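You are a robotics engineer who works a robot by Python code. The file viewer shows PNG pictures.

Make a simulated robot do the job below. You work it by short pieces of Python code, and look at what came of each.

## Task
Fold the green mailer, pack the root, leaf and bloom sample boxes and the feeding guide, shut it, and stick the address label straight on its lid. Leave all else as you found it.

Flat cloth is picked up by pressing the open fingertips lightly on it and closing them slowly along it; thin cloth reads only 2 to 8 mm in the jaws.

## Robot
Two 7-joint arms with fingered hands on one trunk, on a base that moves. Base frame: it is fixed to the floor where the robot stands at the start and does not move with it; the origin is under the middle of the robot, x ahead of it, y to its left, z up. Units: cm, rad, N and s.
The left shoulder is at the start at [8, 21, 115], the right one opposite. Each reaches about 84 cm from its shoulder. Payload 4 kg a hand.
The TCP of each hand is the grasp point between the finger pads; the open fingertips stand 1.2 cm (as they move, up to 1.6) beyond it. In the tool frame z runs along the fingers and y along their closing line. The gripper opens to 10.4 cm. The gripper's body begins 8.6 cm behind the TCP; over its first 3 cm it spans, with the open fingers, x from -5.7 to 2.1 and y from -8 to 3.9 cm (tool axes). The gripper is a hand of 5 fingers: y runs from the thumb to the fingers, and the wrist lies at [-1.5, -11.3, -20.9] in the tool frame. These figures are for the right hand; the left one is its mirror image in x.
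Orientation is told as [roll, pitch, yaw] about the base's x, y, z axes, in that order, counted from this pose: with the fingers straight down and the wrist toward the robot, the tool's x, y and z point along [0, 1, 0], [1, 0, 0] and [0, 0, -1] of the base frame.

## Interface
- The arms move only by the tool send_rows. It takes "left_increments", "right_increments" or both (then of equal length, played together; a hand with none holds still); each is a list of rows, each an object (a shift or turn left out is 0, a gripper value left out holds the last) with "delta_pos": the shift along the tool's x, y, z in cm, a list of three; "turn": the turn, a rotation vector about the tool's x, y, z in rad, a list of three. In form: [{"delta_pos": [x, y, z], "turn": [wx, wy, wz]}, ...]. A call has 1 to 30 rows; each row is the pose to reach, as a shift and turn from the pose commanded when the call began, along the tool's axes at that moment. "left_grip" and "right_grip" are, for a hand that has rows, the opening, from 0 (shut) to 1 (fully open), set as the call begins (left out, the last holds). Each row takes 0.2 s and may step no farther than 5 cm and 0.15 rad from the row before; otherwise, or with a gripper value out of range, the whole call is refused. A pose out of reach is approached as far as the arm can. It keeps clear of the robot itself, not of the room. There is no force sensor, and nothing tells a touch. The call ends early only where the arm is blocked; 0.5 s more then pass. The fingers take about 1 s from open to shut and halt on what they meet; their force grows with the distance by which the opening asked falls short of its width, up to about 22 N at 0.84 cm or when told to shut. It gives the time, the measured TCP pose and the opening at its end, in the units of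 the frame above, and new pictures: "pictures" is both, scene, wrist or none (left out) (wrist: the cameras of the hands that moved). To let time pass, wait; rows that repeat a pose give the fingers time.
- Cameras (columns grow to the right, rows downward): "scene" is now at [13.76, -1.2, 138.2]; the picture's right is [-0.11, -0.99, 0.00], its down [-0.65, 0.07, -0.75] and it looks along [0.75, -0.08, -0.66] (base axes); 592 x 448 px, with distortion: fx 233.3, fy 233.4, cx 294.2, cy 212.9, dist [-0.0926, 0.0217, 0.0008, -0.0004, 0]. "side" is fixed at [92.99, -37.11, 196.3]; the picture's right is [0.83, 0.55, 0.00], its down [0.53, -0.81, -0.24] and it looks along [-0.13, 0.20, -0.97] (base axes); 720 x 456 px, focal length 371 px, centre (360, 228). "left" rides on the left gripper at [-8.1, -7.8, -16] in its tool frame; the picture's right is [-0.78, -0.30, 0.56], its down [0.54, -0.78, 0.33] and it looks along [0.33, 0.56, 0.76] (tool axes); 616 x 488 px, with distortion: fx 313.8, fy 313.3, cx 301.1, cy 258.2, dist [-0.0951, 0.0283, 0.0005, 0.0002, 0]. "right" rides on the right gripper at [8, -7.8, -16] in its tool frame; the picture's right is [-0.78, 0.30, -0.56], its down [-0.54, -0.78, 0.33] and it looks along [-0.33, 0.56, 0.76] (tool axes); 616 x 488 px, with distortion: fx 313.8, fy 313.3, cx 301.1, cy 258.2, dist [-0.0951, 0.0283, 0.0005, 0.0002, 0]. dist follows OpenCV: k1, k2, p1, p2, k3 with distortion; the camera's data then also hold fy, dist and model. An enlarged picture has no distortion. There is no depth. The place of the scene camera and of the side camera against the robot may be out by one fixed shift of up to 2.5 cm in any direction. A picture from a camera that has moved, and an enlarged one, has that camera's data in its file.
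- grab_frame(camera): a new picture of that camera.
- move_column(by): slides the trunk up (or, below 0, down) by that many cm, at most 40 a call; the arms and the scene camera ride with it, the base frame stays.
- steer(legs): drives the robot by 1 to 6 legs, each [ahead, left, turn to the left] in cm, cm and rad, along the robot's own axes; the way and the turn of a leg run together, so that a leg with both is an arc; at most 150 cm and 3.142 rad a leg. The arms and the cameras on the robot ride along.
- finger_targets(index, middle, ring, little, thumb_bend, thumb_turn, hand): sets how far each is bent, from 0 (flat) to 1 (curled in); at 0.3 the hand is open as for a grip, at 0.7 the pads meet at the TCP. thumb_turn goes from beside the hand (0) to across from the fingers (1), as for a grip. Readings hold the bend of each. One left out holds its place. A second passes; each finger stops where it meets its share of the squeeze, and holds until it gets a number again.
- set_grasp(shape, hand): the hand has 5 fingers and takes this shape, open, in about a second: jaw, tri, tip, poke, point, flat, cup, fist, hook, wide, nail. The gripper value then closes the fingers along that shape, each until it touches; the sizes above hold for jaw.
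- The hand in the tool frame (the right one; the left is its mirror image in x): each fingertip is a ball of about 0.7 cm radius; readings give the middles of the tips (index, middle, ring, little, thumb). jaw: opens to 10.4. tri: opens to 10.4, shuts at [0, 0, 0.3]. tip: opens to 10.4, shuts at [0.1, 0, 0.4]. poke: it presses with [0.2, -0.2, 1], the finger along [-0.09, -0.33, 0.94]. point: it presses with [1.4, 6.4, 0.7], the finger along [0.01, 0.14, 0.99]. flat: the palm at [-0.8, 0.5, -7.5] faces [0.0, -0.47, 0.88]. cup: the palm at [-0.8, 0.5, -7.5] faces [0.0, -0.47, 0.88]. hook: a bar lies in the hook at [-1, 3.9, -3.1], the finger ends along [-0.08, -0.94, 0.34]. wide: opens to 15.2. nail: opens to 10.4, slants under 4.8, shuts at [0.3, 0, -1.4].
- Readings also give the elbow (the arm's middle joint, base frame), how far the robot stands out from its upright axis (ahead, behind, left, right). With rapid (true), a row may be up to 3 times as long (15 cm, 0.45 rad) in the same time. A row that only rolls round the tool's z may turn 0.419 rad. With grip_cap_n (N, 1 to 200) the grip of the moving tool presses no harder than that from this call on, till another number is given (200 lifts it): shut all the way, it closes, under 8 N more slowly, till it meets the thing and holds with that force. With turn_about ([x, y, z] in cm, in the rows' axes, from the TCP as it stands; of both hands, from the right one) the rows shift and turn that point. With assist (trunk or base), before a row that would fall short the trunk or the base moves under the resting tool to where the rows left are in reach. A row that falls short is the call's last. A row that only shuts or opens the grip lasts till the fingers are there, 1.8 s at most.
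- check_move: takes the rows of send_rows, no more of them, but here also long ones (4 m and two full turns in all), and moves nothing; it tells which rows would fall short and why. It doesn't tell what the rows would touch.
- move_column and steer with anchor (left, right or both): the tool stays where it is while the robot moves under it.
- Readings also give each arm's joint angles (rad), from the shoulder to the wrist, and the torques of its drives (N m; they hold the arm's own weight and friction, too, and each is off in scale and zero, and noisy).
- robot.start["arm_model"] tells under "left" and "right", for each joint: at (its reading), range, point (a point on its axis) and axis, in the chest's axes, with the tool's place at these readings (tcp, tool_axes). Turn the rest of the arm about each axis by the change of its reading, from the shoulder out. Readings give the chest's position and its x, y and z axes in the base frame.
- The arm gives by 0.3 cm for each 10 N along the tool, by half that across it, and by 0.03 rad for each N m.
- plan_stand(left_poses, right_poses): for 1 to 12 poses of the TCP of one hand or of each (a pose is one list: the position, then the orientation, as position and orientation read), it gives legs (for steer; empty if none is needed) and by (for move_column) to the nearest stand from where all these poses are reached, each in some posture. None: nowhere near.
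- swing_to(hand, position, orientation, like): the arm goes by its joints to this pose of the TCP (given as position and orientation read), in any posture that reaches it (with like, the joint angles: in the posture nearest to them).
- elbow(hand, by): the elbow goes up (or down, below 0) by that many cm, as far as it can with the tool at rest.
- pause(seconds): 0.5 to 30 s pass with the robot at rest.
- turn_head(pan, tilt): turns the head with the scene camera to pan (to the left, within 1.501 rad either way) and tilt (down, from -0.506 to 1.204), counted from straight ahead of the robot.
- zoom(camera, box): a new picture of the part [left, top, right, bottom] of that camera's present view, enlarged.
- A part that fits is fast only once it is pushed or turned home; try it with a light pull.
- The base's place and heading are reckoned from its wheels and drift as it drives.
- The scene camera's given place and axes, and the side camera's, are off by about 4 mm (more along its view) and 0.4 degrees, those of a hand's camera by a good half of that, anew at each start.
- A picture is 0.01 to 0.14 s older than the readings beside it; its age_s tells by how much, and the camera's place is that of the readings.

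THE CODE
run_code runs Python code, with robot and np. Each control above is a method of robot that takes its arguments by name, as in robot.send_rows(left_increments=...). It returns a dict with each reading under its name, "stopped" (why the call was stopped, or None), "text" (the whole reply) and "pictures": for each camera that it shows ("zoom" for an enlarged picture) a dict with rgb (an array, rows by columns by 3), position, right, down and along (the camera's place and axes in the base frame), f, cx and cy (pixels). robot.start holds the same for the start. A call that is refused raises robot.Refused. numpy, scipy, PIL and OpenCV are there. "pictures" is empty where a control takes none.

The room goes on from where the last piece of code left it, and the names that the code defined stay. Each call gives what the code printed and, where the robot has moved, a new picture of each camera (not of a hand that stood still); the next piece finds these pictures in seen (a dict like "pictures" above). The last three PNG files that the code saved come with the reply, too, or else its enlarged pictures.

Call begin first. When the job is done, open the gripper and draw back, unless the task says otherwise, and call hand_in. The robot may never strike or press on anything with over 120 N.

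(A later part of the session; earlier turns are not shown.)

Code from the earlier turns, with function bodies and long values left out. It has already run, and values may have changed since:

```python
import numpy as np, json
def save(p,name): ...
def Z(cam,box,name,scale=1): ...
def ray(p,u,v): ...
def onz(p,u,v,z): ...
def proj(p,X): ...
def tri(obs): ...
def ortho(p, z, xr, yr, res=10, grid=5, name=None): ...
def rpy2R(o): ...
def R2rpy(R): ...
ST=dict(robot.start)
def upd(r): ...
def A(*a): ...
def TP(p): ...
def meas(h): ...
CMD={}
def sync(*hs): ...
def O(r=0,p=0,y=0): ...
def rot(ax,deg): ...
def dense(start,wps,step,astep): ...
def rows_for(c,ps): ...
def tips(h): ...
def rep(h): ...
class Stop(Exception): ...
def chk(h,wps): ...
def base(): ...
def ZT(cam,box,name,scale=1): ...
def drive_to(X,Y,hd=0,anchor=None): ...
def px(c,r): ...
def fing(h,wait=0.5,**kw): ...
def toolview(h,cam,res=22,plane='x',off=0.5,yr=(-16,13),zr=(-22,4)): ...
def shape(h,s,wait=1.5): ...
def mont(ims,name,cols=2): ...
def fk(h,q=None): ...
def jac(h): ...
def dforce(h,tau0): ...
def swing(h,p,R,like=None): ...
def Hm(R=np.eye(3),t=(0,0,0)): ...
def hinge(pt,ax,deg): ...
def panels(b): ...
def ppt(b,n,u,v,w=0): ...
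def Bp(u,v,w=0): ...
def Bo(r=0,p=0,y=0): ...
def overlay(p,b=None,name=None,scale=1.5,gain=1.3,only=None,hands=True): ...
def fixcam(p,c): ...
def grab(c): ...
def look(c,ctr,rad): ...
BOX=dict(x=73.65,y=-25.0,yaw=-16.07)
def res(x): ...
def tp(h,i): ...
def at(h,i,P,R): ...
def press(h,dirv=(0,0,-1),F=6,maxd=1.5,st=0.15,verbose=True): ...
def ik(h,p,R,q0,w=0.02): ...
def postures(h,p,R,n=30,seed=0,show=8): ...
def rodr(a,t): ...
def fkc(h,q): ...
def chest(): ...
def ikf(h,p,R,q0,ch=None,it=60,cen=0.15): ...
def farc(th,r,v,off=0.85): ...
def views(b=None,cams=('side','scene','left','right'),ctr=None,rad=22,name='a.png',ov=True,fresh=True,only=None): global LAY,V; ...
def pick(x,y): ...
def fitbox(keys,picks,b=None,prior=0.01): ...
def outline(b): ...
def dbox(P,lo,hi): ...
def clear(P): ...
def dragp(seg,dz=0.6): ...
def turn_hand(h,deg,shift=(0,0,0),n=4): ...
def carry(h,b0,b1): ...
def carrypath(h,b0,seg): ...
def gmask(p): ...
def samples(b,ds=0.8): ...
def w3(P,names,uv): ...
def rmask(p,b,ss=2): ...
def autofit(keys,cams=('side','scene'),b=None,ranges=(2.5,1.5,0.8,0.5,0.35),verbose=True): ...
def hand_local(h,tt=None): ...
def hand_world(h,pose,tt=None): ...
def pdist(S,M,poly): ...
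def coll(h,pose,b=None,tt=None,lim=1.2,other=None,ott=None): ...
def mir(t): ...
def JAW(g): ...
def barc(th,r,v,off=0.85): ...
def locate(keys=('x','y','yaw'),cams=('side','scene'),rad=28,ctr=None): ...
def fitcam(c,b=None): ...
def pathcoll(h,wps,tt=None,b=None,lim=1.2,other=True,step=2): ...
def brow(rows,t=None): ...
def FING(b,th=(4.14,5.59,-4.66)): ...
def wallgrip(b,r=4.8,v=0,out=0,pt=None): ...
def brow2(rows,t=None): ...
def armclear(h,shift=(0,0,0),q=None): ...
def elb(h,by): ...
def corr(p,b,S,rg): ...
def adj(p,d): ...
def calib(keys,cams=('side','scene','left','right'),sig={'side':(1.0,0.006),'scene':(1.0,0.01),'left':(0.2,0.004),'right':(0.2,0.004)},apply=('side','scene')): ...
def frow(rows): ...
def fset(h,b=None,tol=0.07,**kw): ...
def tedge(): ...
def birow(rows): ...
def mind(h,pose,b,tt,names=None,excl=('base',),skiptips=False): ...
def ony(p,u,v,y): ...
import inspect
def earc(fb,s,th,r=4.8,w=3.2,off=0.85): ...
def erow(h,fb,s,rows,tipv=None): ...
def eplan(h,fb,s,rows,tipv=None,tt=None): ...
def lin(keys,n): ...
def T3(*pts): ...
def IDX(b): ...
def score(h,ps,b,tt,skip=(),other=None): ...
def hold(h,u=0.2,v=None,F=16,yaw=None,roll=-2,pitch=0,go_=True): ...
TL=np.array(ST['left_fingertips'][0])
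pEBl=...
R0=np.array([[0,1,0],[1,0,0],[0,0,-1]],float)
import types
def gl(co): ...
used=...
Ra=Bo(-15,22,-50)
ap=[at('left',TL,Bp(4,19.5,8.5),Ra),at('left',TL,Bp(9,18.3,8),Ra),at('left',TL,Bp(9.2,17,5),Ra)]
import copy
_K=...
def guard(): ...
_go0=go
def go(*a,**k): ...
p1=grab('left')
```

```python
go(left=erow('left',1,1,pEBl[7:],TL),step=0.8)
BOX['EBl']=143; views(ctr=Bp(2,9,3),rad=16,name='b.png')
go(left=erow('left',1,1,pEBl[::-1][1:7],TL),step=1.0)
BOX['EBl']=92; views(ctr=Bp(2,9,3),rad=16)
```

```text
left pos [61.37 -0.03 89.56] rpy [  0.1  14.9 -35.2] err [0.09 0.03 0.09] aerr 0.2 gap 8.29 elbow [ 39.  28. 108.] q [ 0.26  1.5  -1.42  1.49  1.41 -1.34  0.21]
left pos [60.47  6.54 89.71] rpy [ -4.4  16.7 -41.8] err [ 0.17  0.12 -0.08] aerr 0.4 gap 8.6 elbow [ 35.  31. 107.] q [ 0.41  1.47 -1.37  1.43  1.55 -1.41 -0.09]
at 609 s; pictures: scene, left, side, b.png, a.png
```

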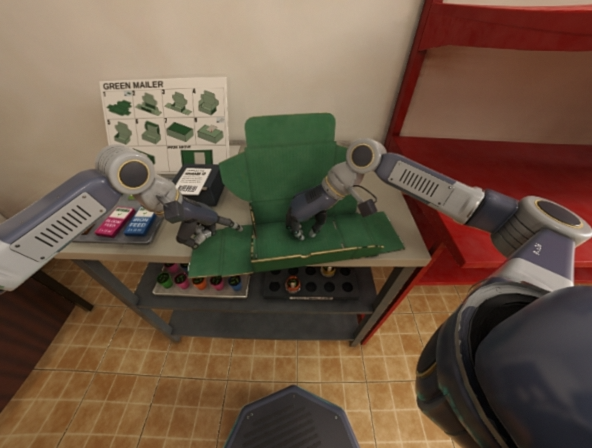

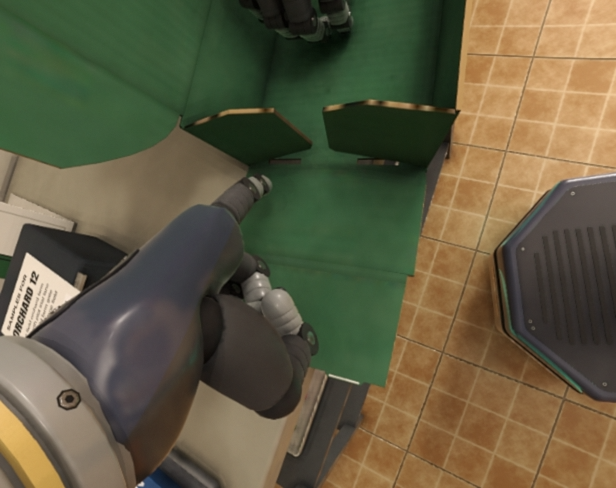

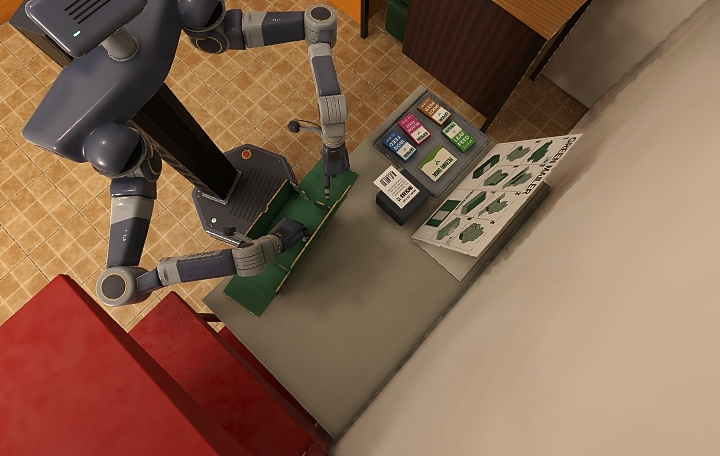

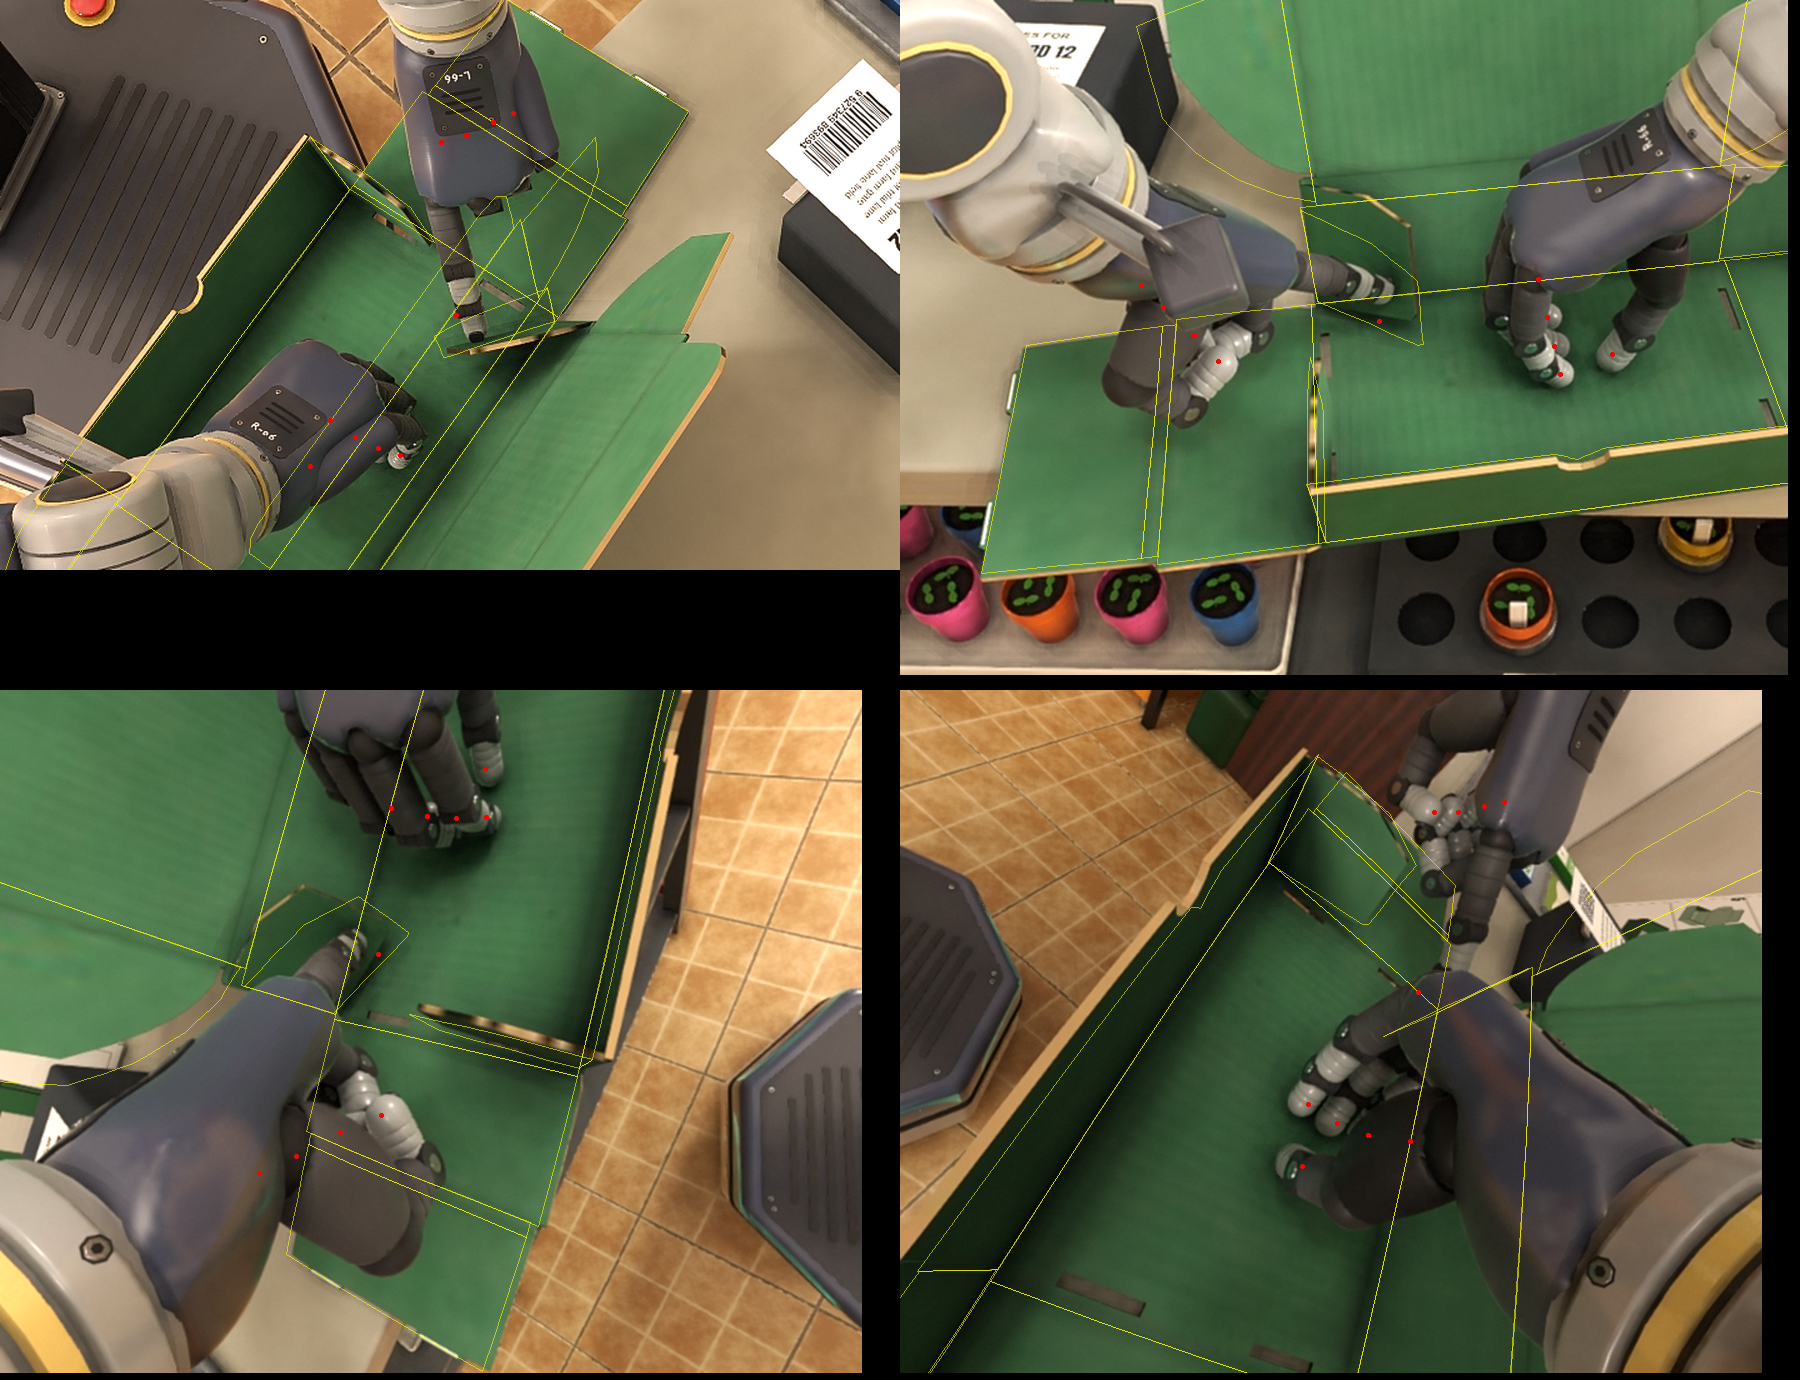

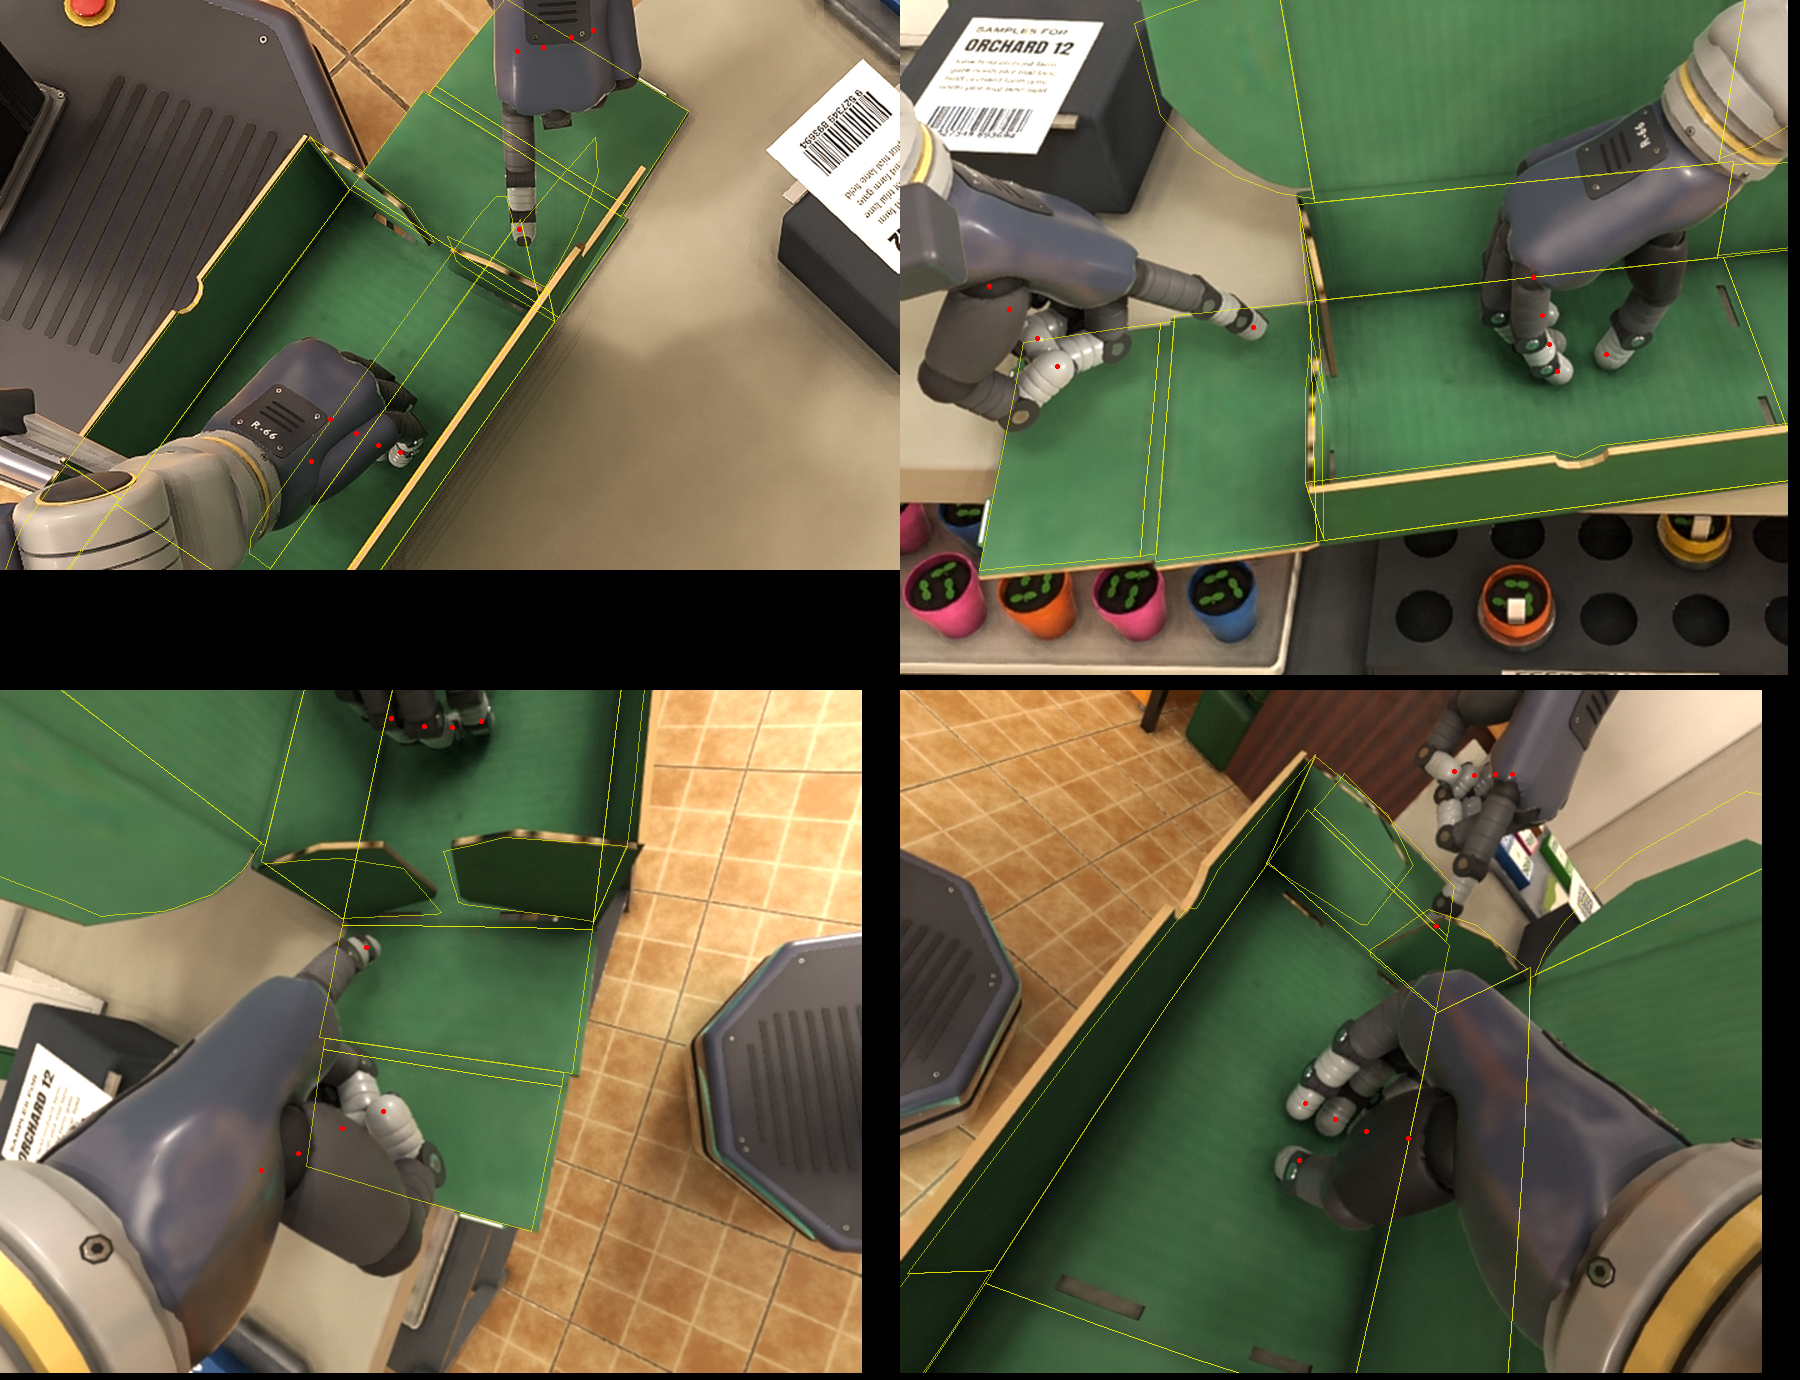

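```python
BOX.update(B=81,EBl=96,F=77)
calib(['x','y','yaw','B','F','L'],sig={'side':(0.2,0.001),'scene':(0.2,0.002),'left':(0.15,0.004),'right':(0.15,0.004)},apply=())
fitbox(['EFl','EBl'],[((452,842),'EFl',(-12.5,17.8)),((464,903),'EFl',(-7.6,17.7)),((385,842),'EBl',(12.5,17.8)),((437,893),'EBl',(7.6,17.7)),((1334,376),'EBl',(7.6,17.7))])
views(fresh=False)
```

```text
{'x': 66.3, 'y': -15.2, 'yaw': 10.0, 'B': 85.49, 'F': 77.59, 'L': -6.23} [109, 104, 72, 58]
side [-0.11 -0.01  0.01] [-0.    0.02  0.01]
scene [-0.01  0.17  0.05] [ 0.06 -0.    0.03]
left [ 0.09 -0.15  0.08] [-0.08 -0.12 -0.1 ]
right [-0.02  0.06  0.13] [ 0.18 -0.01  0.  ]
{'EFl': 94.22, 'EBl': 99.05} res [0.18 0.17 0.63 0.37 0.8 ]
at 609 s; pictures: a.png
```

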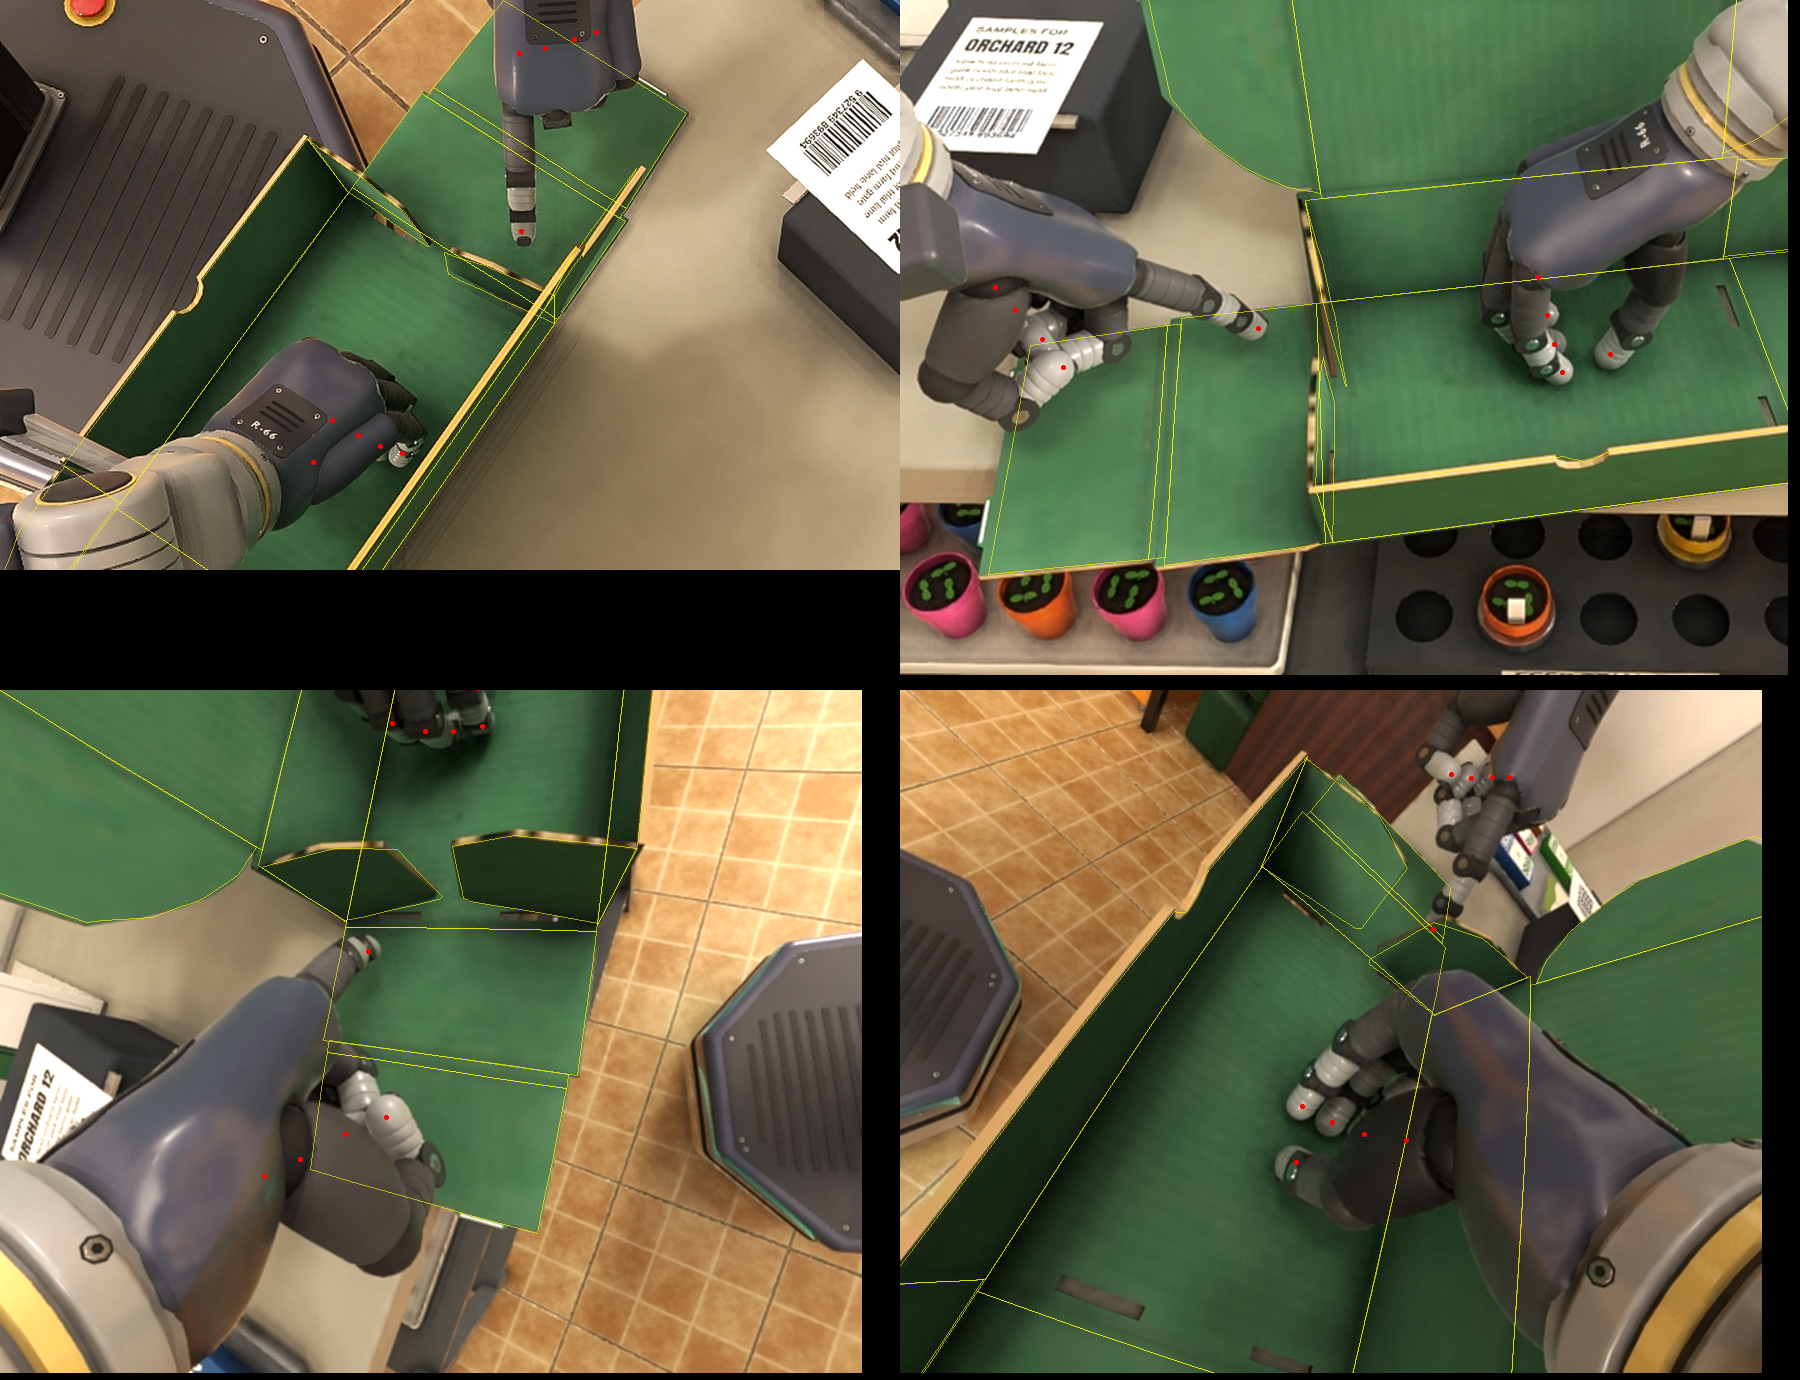

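```python
TL=np.array(ST['left_fingertips'][0])
fr=lambda th: at('left',TL,farc(th,5.2,5.5),Bo(0,-10,-42))
wp=[at('left',TL,Bp(3,17,9),Bo(0,10,-52)),at('left',TL,Bp(-11,15,10),Bo(0,-5,-45)),at('left',TL,Bp(-12,6,6),Bo(0,-10,-42)),fr(68)]
pathcoll('left',wp); print(chk('left',wp+[fr(95)]))
go(left=wp,step=2.5); go(left=[fr(80),fr(96)],step=0.5); go(left=[fr(80),fr(62)],step=0.7)
go(right=(CMD['right'][0]+A(0,0,2.2),CMD['right'][1]),step=1,quiet=True)
print(coll('right',hold('right',u=-0.3,v=-4,go_=False)))
hold('right',u=-0.3,v=-4)
BOX['F']=88; locate(keys=('x','y','yaw','F','B','L')); views(ctr=Bp(0,9,3),rad=20)
```

```text
18 [48.5  -5.69 86.75] F-indexT 0.9; F-index2 1.1
every row is in reach
left fingertips at the last pose, as now bent (base frame): [[55.3, -20.9, 91.6], [49.0, -12.6, 92.0], [49.8, -11.1, 92.7], [50.3, -10.0, 93.4], [48.2, -13.8, 91.4]]
left pos [48.8  -5.53 86.86] rpy [ -0.1  -9.8 -32. ] err [0.3  0.16 0.11] aerr 0.2 gap 8.6 elbow [29. 32. 97.] q [ 0.61  1.11 -1.63  2.27  0.66 -1.18  0.71]
left pos [50.92 -5.32 87.61] rpy [  0.1 -10.3 -32.6] err [ 0.02 -0.06  0.1 ] aerr 0.6 gap 8.37 elbow [30. 31. 98.] q [ 0.58  1.14 -1.57  2.2   0.73 -1.15  0.66]
left pos [48.25 -5.77 86.33] rpy [ -0.   -9.9 -32. ] err [ 0.2   0.   -0.11] aerr 0.1 gap 8.59 elbow [29. 31. 97.] q [ 0.62  1.09 -1.66  2.29  0.62 -1.18  0.73]
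base-middleT 0.4; base-middle2 0.7; TABLE-middleT 0.6
right press [(0.15, 2.0), (0.3, 2.8), (0.45, 6.8), (0.6, 8.5), (0.75, 11.9), (0.9, 18.2)] tips z [87.06 87.13 87.62 88.89 87.25]
{'shelf': 5.2}
{'x': 66.45, 'y': -15.0, 'yaw': 9.38, 'F': 90.01, 'B': 78.06, 'L': 3.8} n [281, 214] med 0.03
at 621 s; pictures: scene, right, left, side, a.png
```

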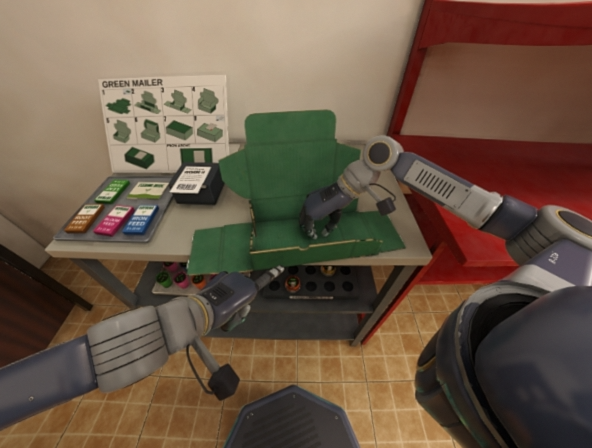

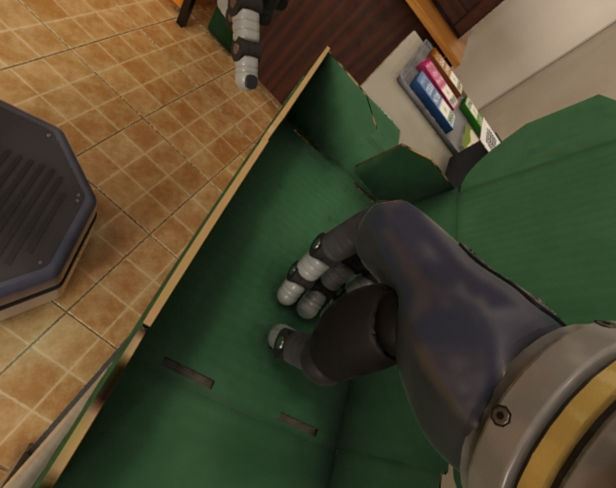

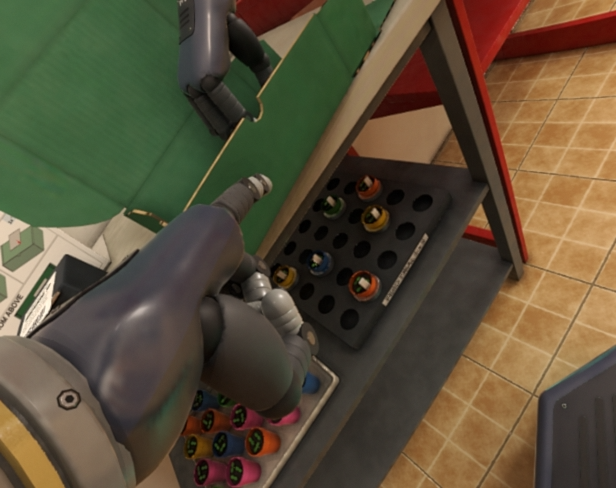

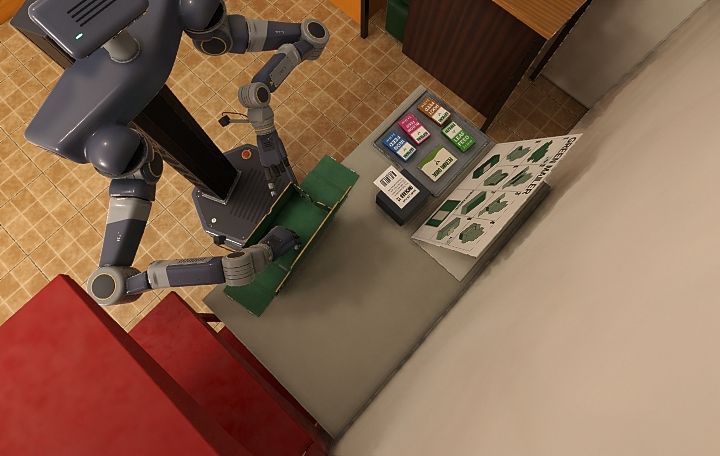

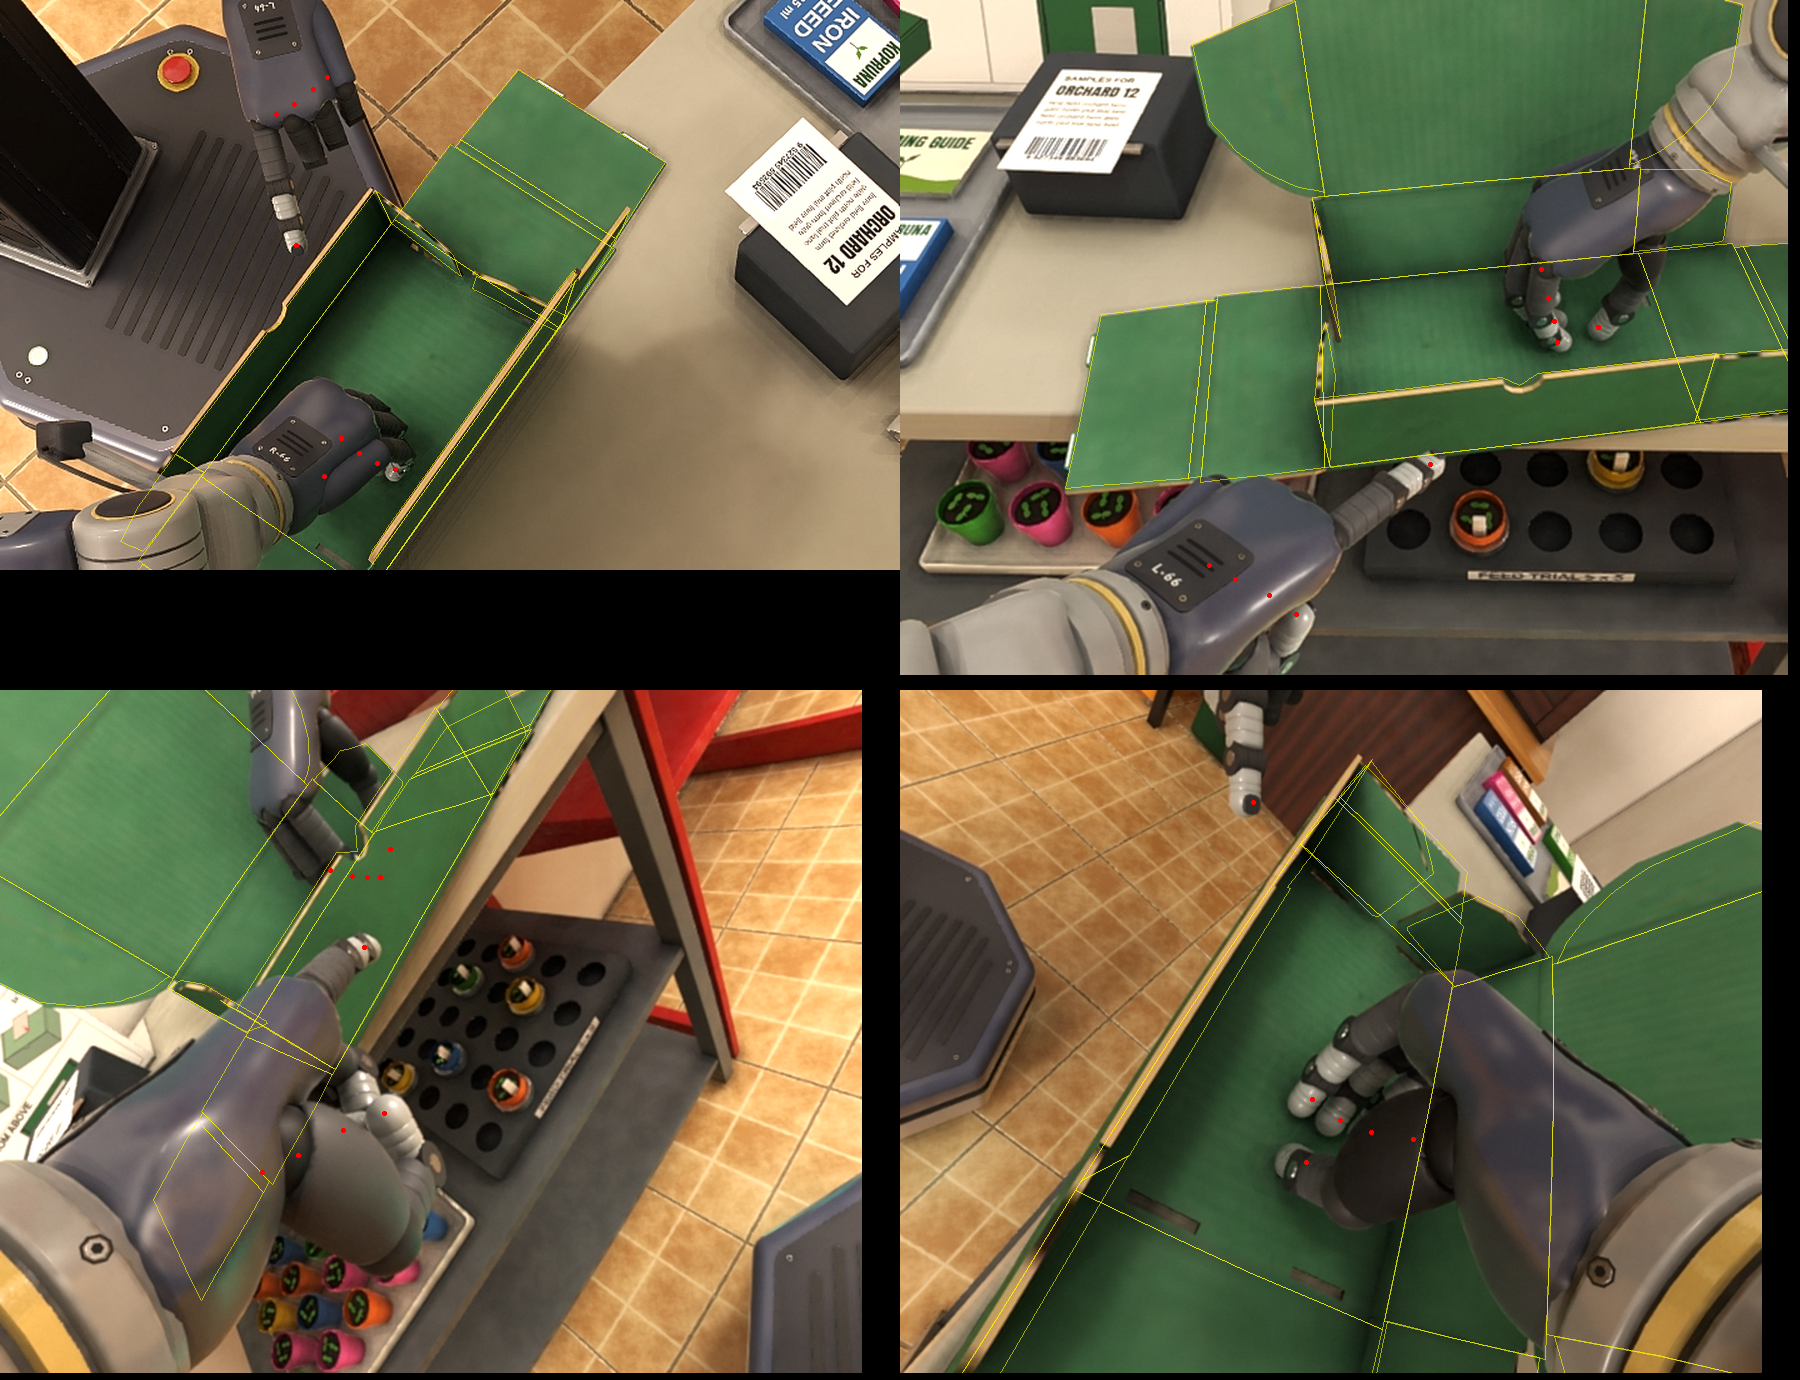

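```python
Ra=Bo(-15,15,-62)
ptD=lambda Bv,off=0.85,v=15.2,u=22.5: ppt(dict(BOX,B=Bv),'Dl',u,v,-off)
print(ptD(79),ptD(88))
wp=[at('left',TL,Bp(-12,8,11),Bo(0,-5,-42)),at('left',TL,Bp(2,20.5,15),Bo(0,10,-55)),at('left',TL,ptD(79,2.8,19.5),Ra),at('left',TL,ptD(79,2.8,15.2),Ra)]
pathcoll('left',wp,step=1.5,lim=1.5)
for Bv in (79,83,88): print(Bv,coll('left',at('left',TL,ptD(Bv),Ra),dict(BOX,B=Bv),other=CMD['right']),'|',coll('right',CMD['right'],dict(BOX,B=Bv),lim=1.5))
print(chk('left',wp+[at('left',TL,ptD(88),Ra)]))
```

```text
[ 74.35   1.71 101.2 ] [ 72.01   1.32 101.52]
  31 [ 70.7   10.27 100.85] Dl-index1 1.4
79 Dl-indexT 0.2; Dl-index2 -0.2 | base-indexT -0.6; base-middle2 -0.2; TABLE-indexT -0.4
83 Dl-indexT 0.2; Dl-index2 0.0 | base-indexT -0.6; base-middle2 -0.2; TABLE-indexT -0.4
88 Dl-indexT 0.2; Dl-index2 0.3 | base-indexT -0.6; base-middle2 -0.2; TABLE-indexT -0.4
every row is in reach
left fingertips at the last pose, as now bent (base frame): [[71.4, -11.1, 101.5], [69.5, -1.7, 105.6], [70.9, -0.8, 106.1], [72.1, -0.1, 106.5], [68.1, -2.5, 105.4]]
at 621 s; pictures: scene, side
```

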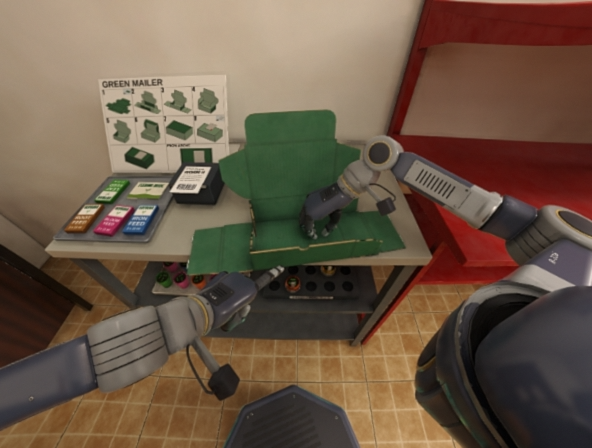

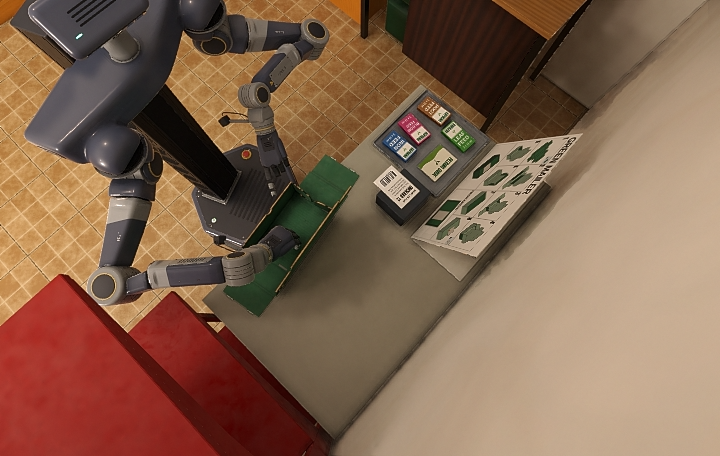

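```python
go(left=wp,step=2.5)
go(left=at('left',TL,ptD(88.5),Ra),step=0.4)
go(left=[at('left',TL,ptD(81),Ra),at('left',TL,ptD(81,0.85,20.5),Ra),at('left',TL,Bp(-2,22,13),Bo(0,5,-55))],step=1.5)
BOX['B']=87; BOX['L']=1; views(ctr=Bp(0,9,3),rad=20); autofit(['x','y','yaw','F','B','L'],cams=('side','scene','left','right')); views(fresh=False)
```

```text
left pos [ 70.89  10.51 100.78] rpy [-15.1  15.1 -52.4] err [ 0.2   0.24 -0.07] aerr 0.3 gap 8.58 elbow [ 44.  19. 114.] q [-0.05  1.72 -1.11  0.29  1.63 -1.78 -0.75]
left pos [ 66.43   9.61 101.42] rpy [-15.1  15.1 -52.4] err [0.11 0.07 0.  ] aerr 0.3 gap 8.58 elbow [ 41.  25. 112.] q [ 0.15  1.66 -1.1   0.73  1.7  -1.78 -0.51]
left pos [55.18 14.32 97.56] rpy [  0.1   4.9 -45.4] err [ 0.2   0.1  -0.15] aerr 0.3 gap 8.58 elbow [ 27.  35. 104.] q [ 0.75  1.42 -1.05  1.67  1.63 -1.56 -0.29]
{'x': 66.39, 'y': -15.01, 'yaw': 9.45, 'F': 90.14, 'B': 92.74, 'L': -3.46} n [126, 162, 134, 42] med 0.08
at 632 s; pictures: scene, left, side, a.png
```

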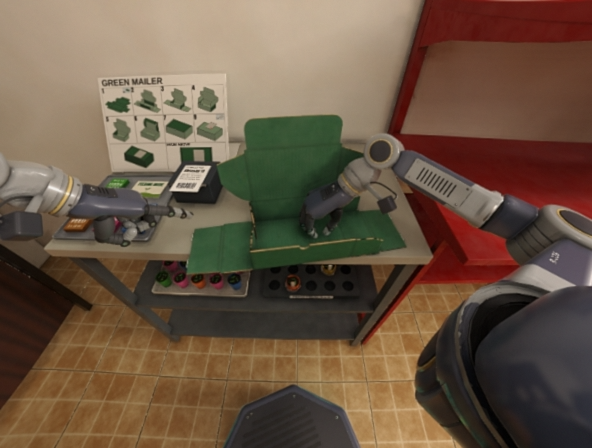

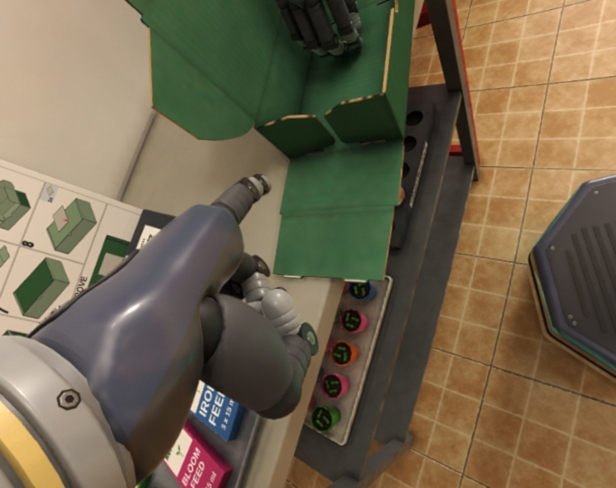

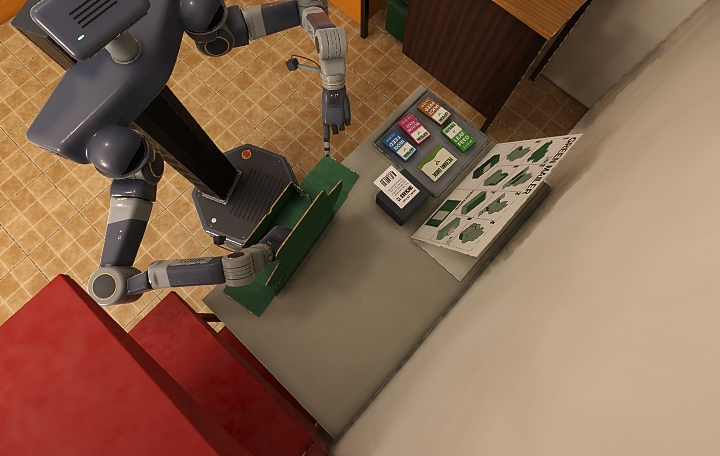

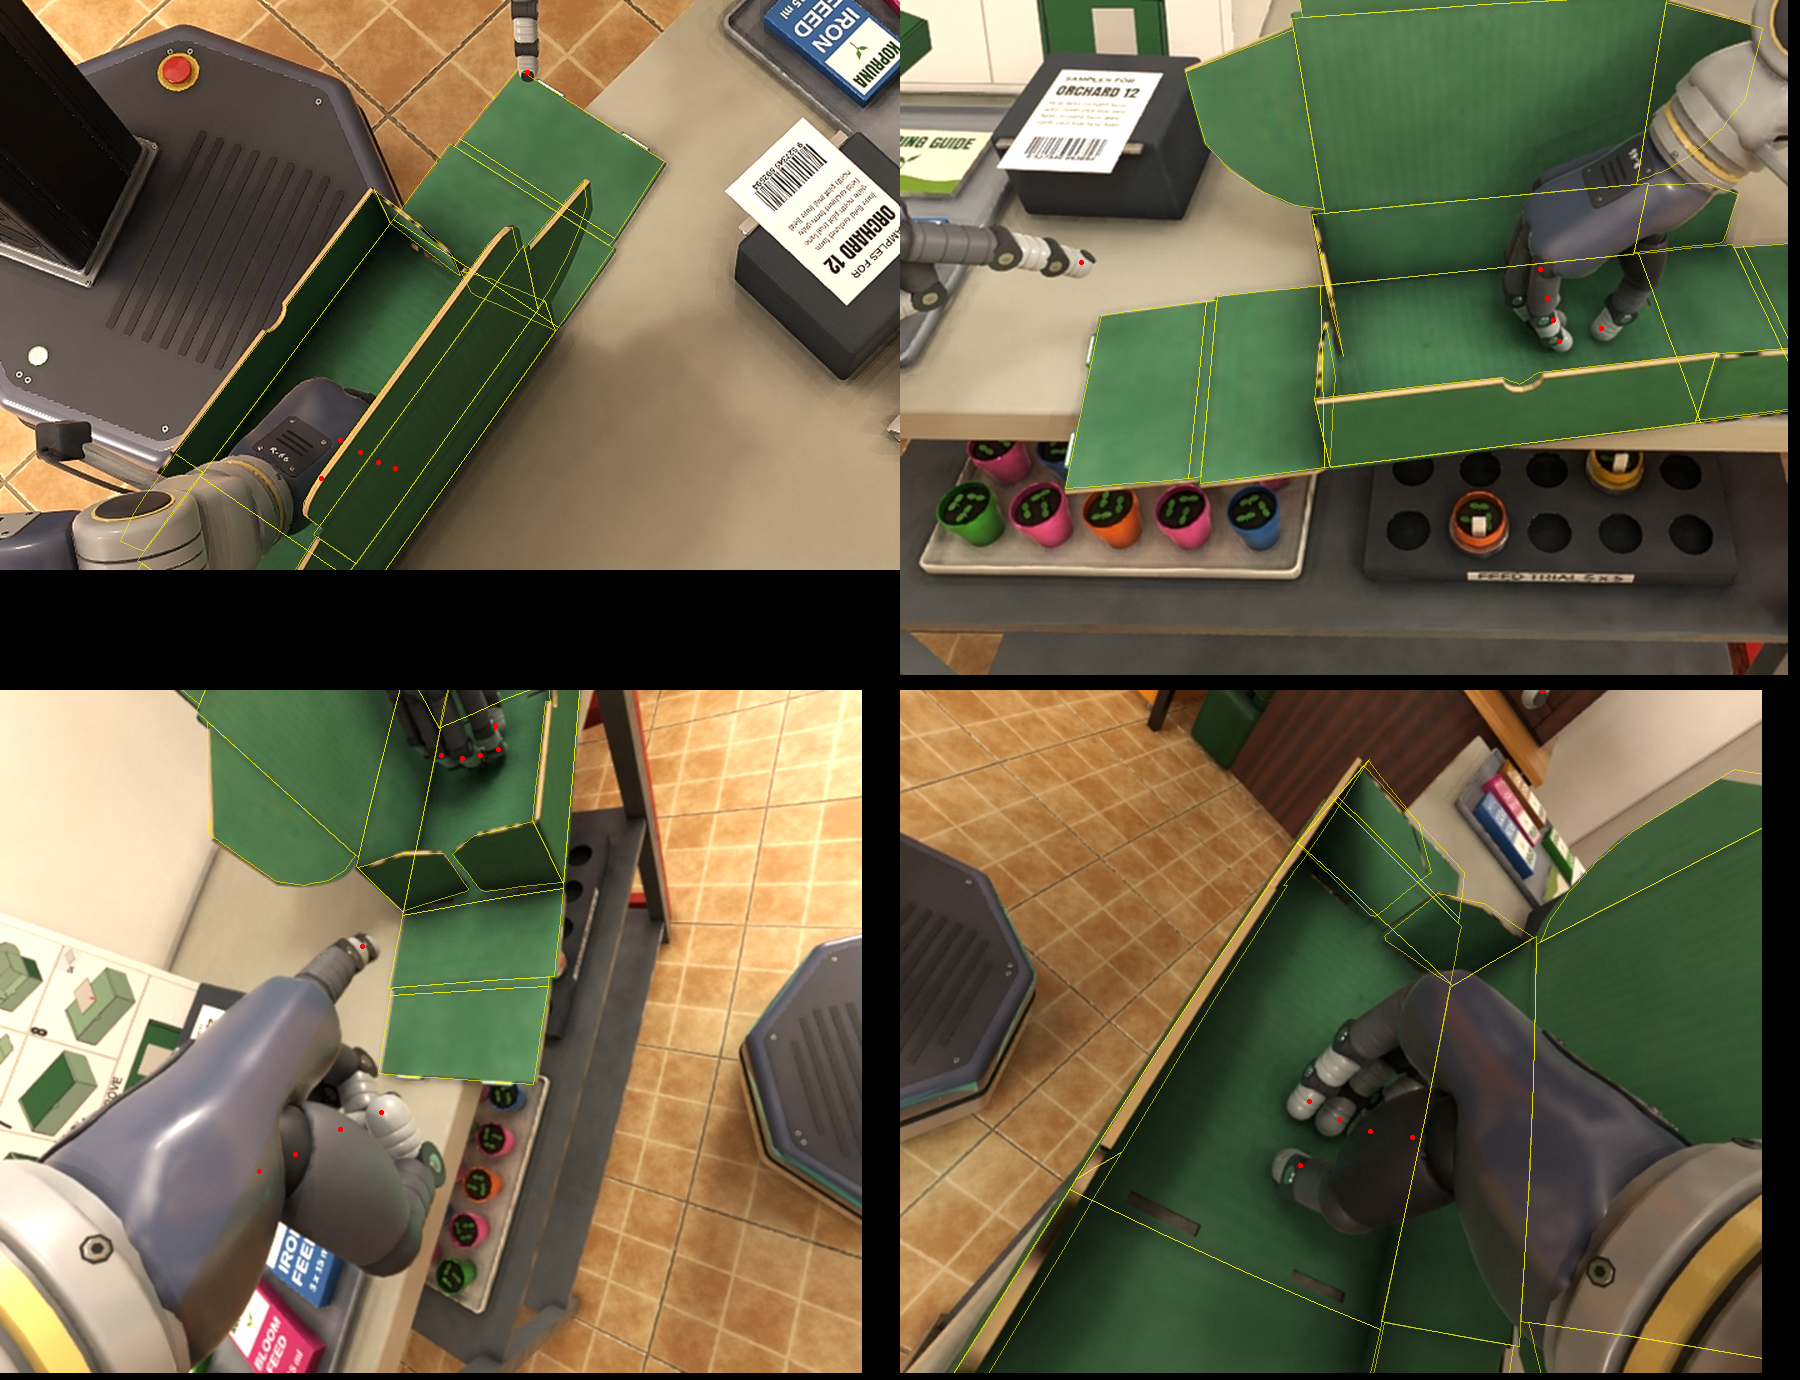

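```python
Ra=Bo(0,-5,-45)
ptD=lambda Bv,off=0.85,v=14.0,u=23: ppt(dict(BOX,B=Bv,L=-1),'Dl',u,v,off)
wp=[at('left',TL,ptD(90,3),Ra)]
pathcoll('left',wp); print(coll('left',at('left',TL,ptD(85.5),Ra),dict(BOX,B=85.5,L=-1),other=CMD['right']))
go(left=wp,step=2); go(left=at('left',TL,ptD(85.5),Ra),step=0.35)
go(left=[at('left',TL,ptD(90,3),Ra),at('left',TL,Bp(-6,22,12),Bo(0,-5,-50))],step=2)
BOX['B']=86; BOX['L']=-1; views(ctr=Bp(0,9,3),rad=20); autofit(['x','y','yaw','F','B'],cams=('side','scene','left','right')); views(fresh=False)
```

```text
Dl-indexT -0.0; Dl-index2 0.4
left pos [61.65  6.11 98.72] rpy [  0.3  -5.1 -35.4] err [ 0.01  0.14 -0.08] aerr 0.4 gap 8.58 elbow [ 32.  33. 104.] q [ 0.55  1.41 -1.08  1.68  1.41 -1.33  0.04]
left pos [65.06  6.66 98.7 ] rpy [  0.2  -5.2 -35.8] err [ 0.09  0.13 -0.07] aerr 0.3 gap 8.58 elbow [ 34.  31. 105.] q [ 0.49  1.43 -1.09  1.53  1.42 -1.31 -0.04]
left pos [50.71 12.74 95.06] rpy [ -0.2  -5.  -40.5] err [0.1  0.03 0.01] aerr 0.2 gap 8.58 elbow [20. 35. 98.] q [ 0.98  1.22 -1.07  1.97  1.56 -1.44 -0.2 ]
{'x': 66.37, 'y': -15.02, 'yaw': 9.39, 'F': 90.34, 'B': 85.0} n [130, 153, 150, 47] med 0.10
at 639 s; pictures: scene, left, side, a.png
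```

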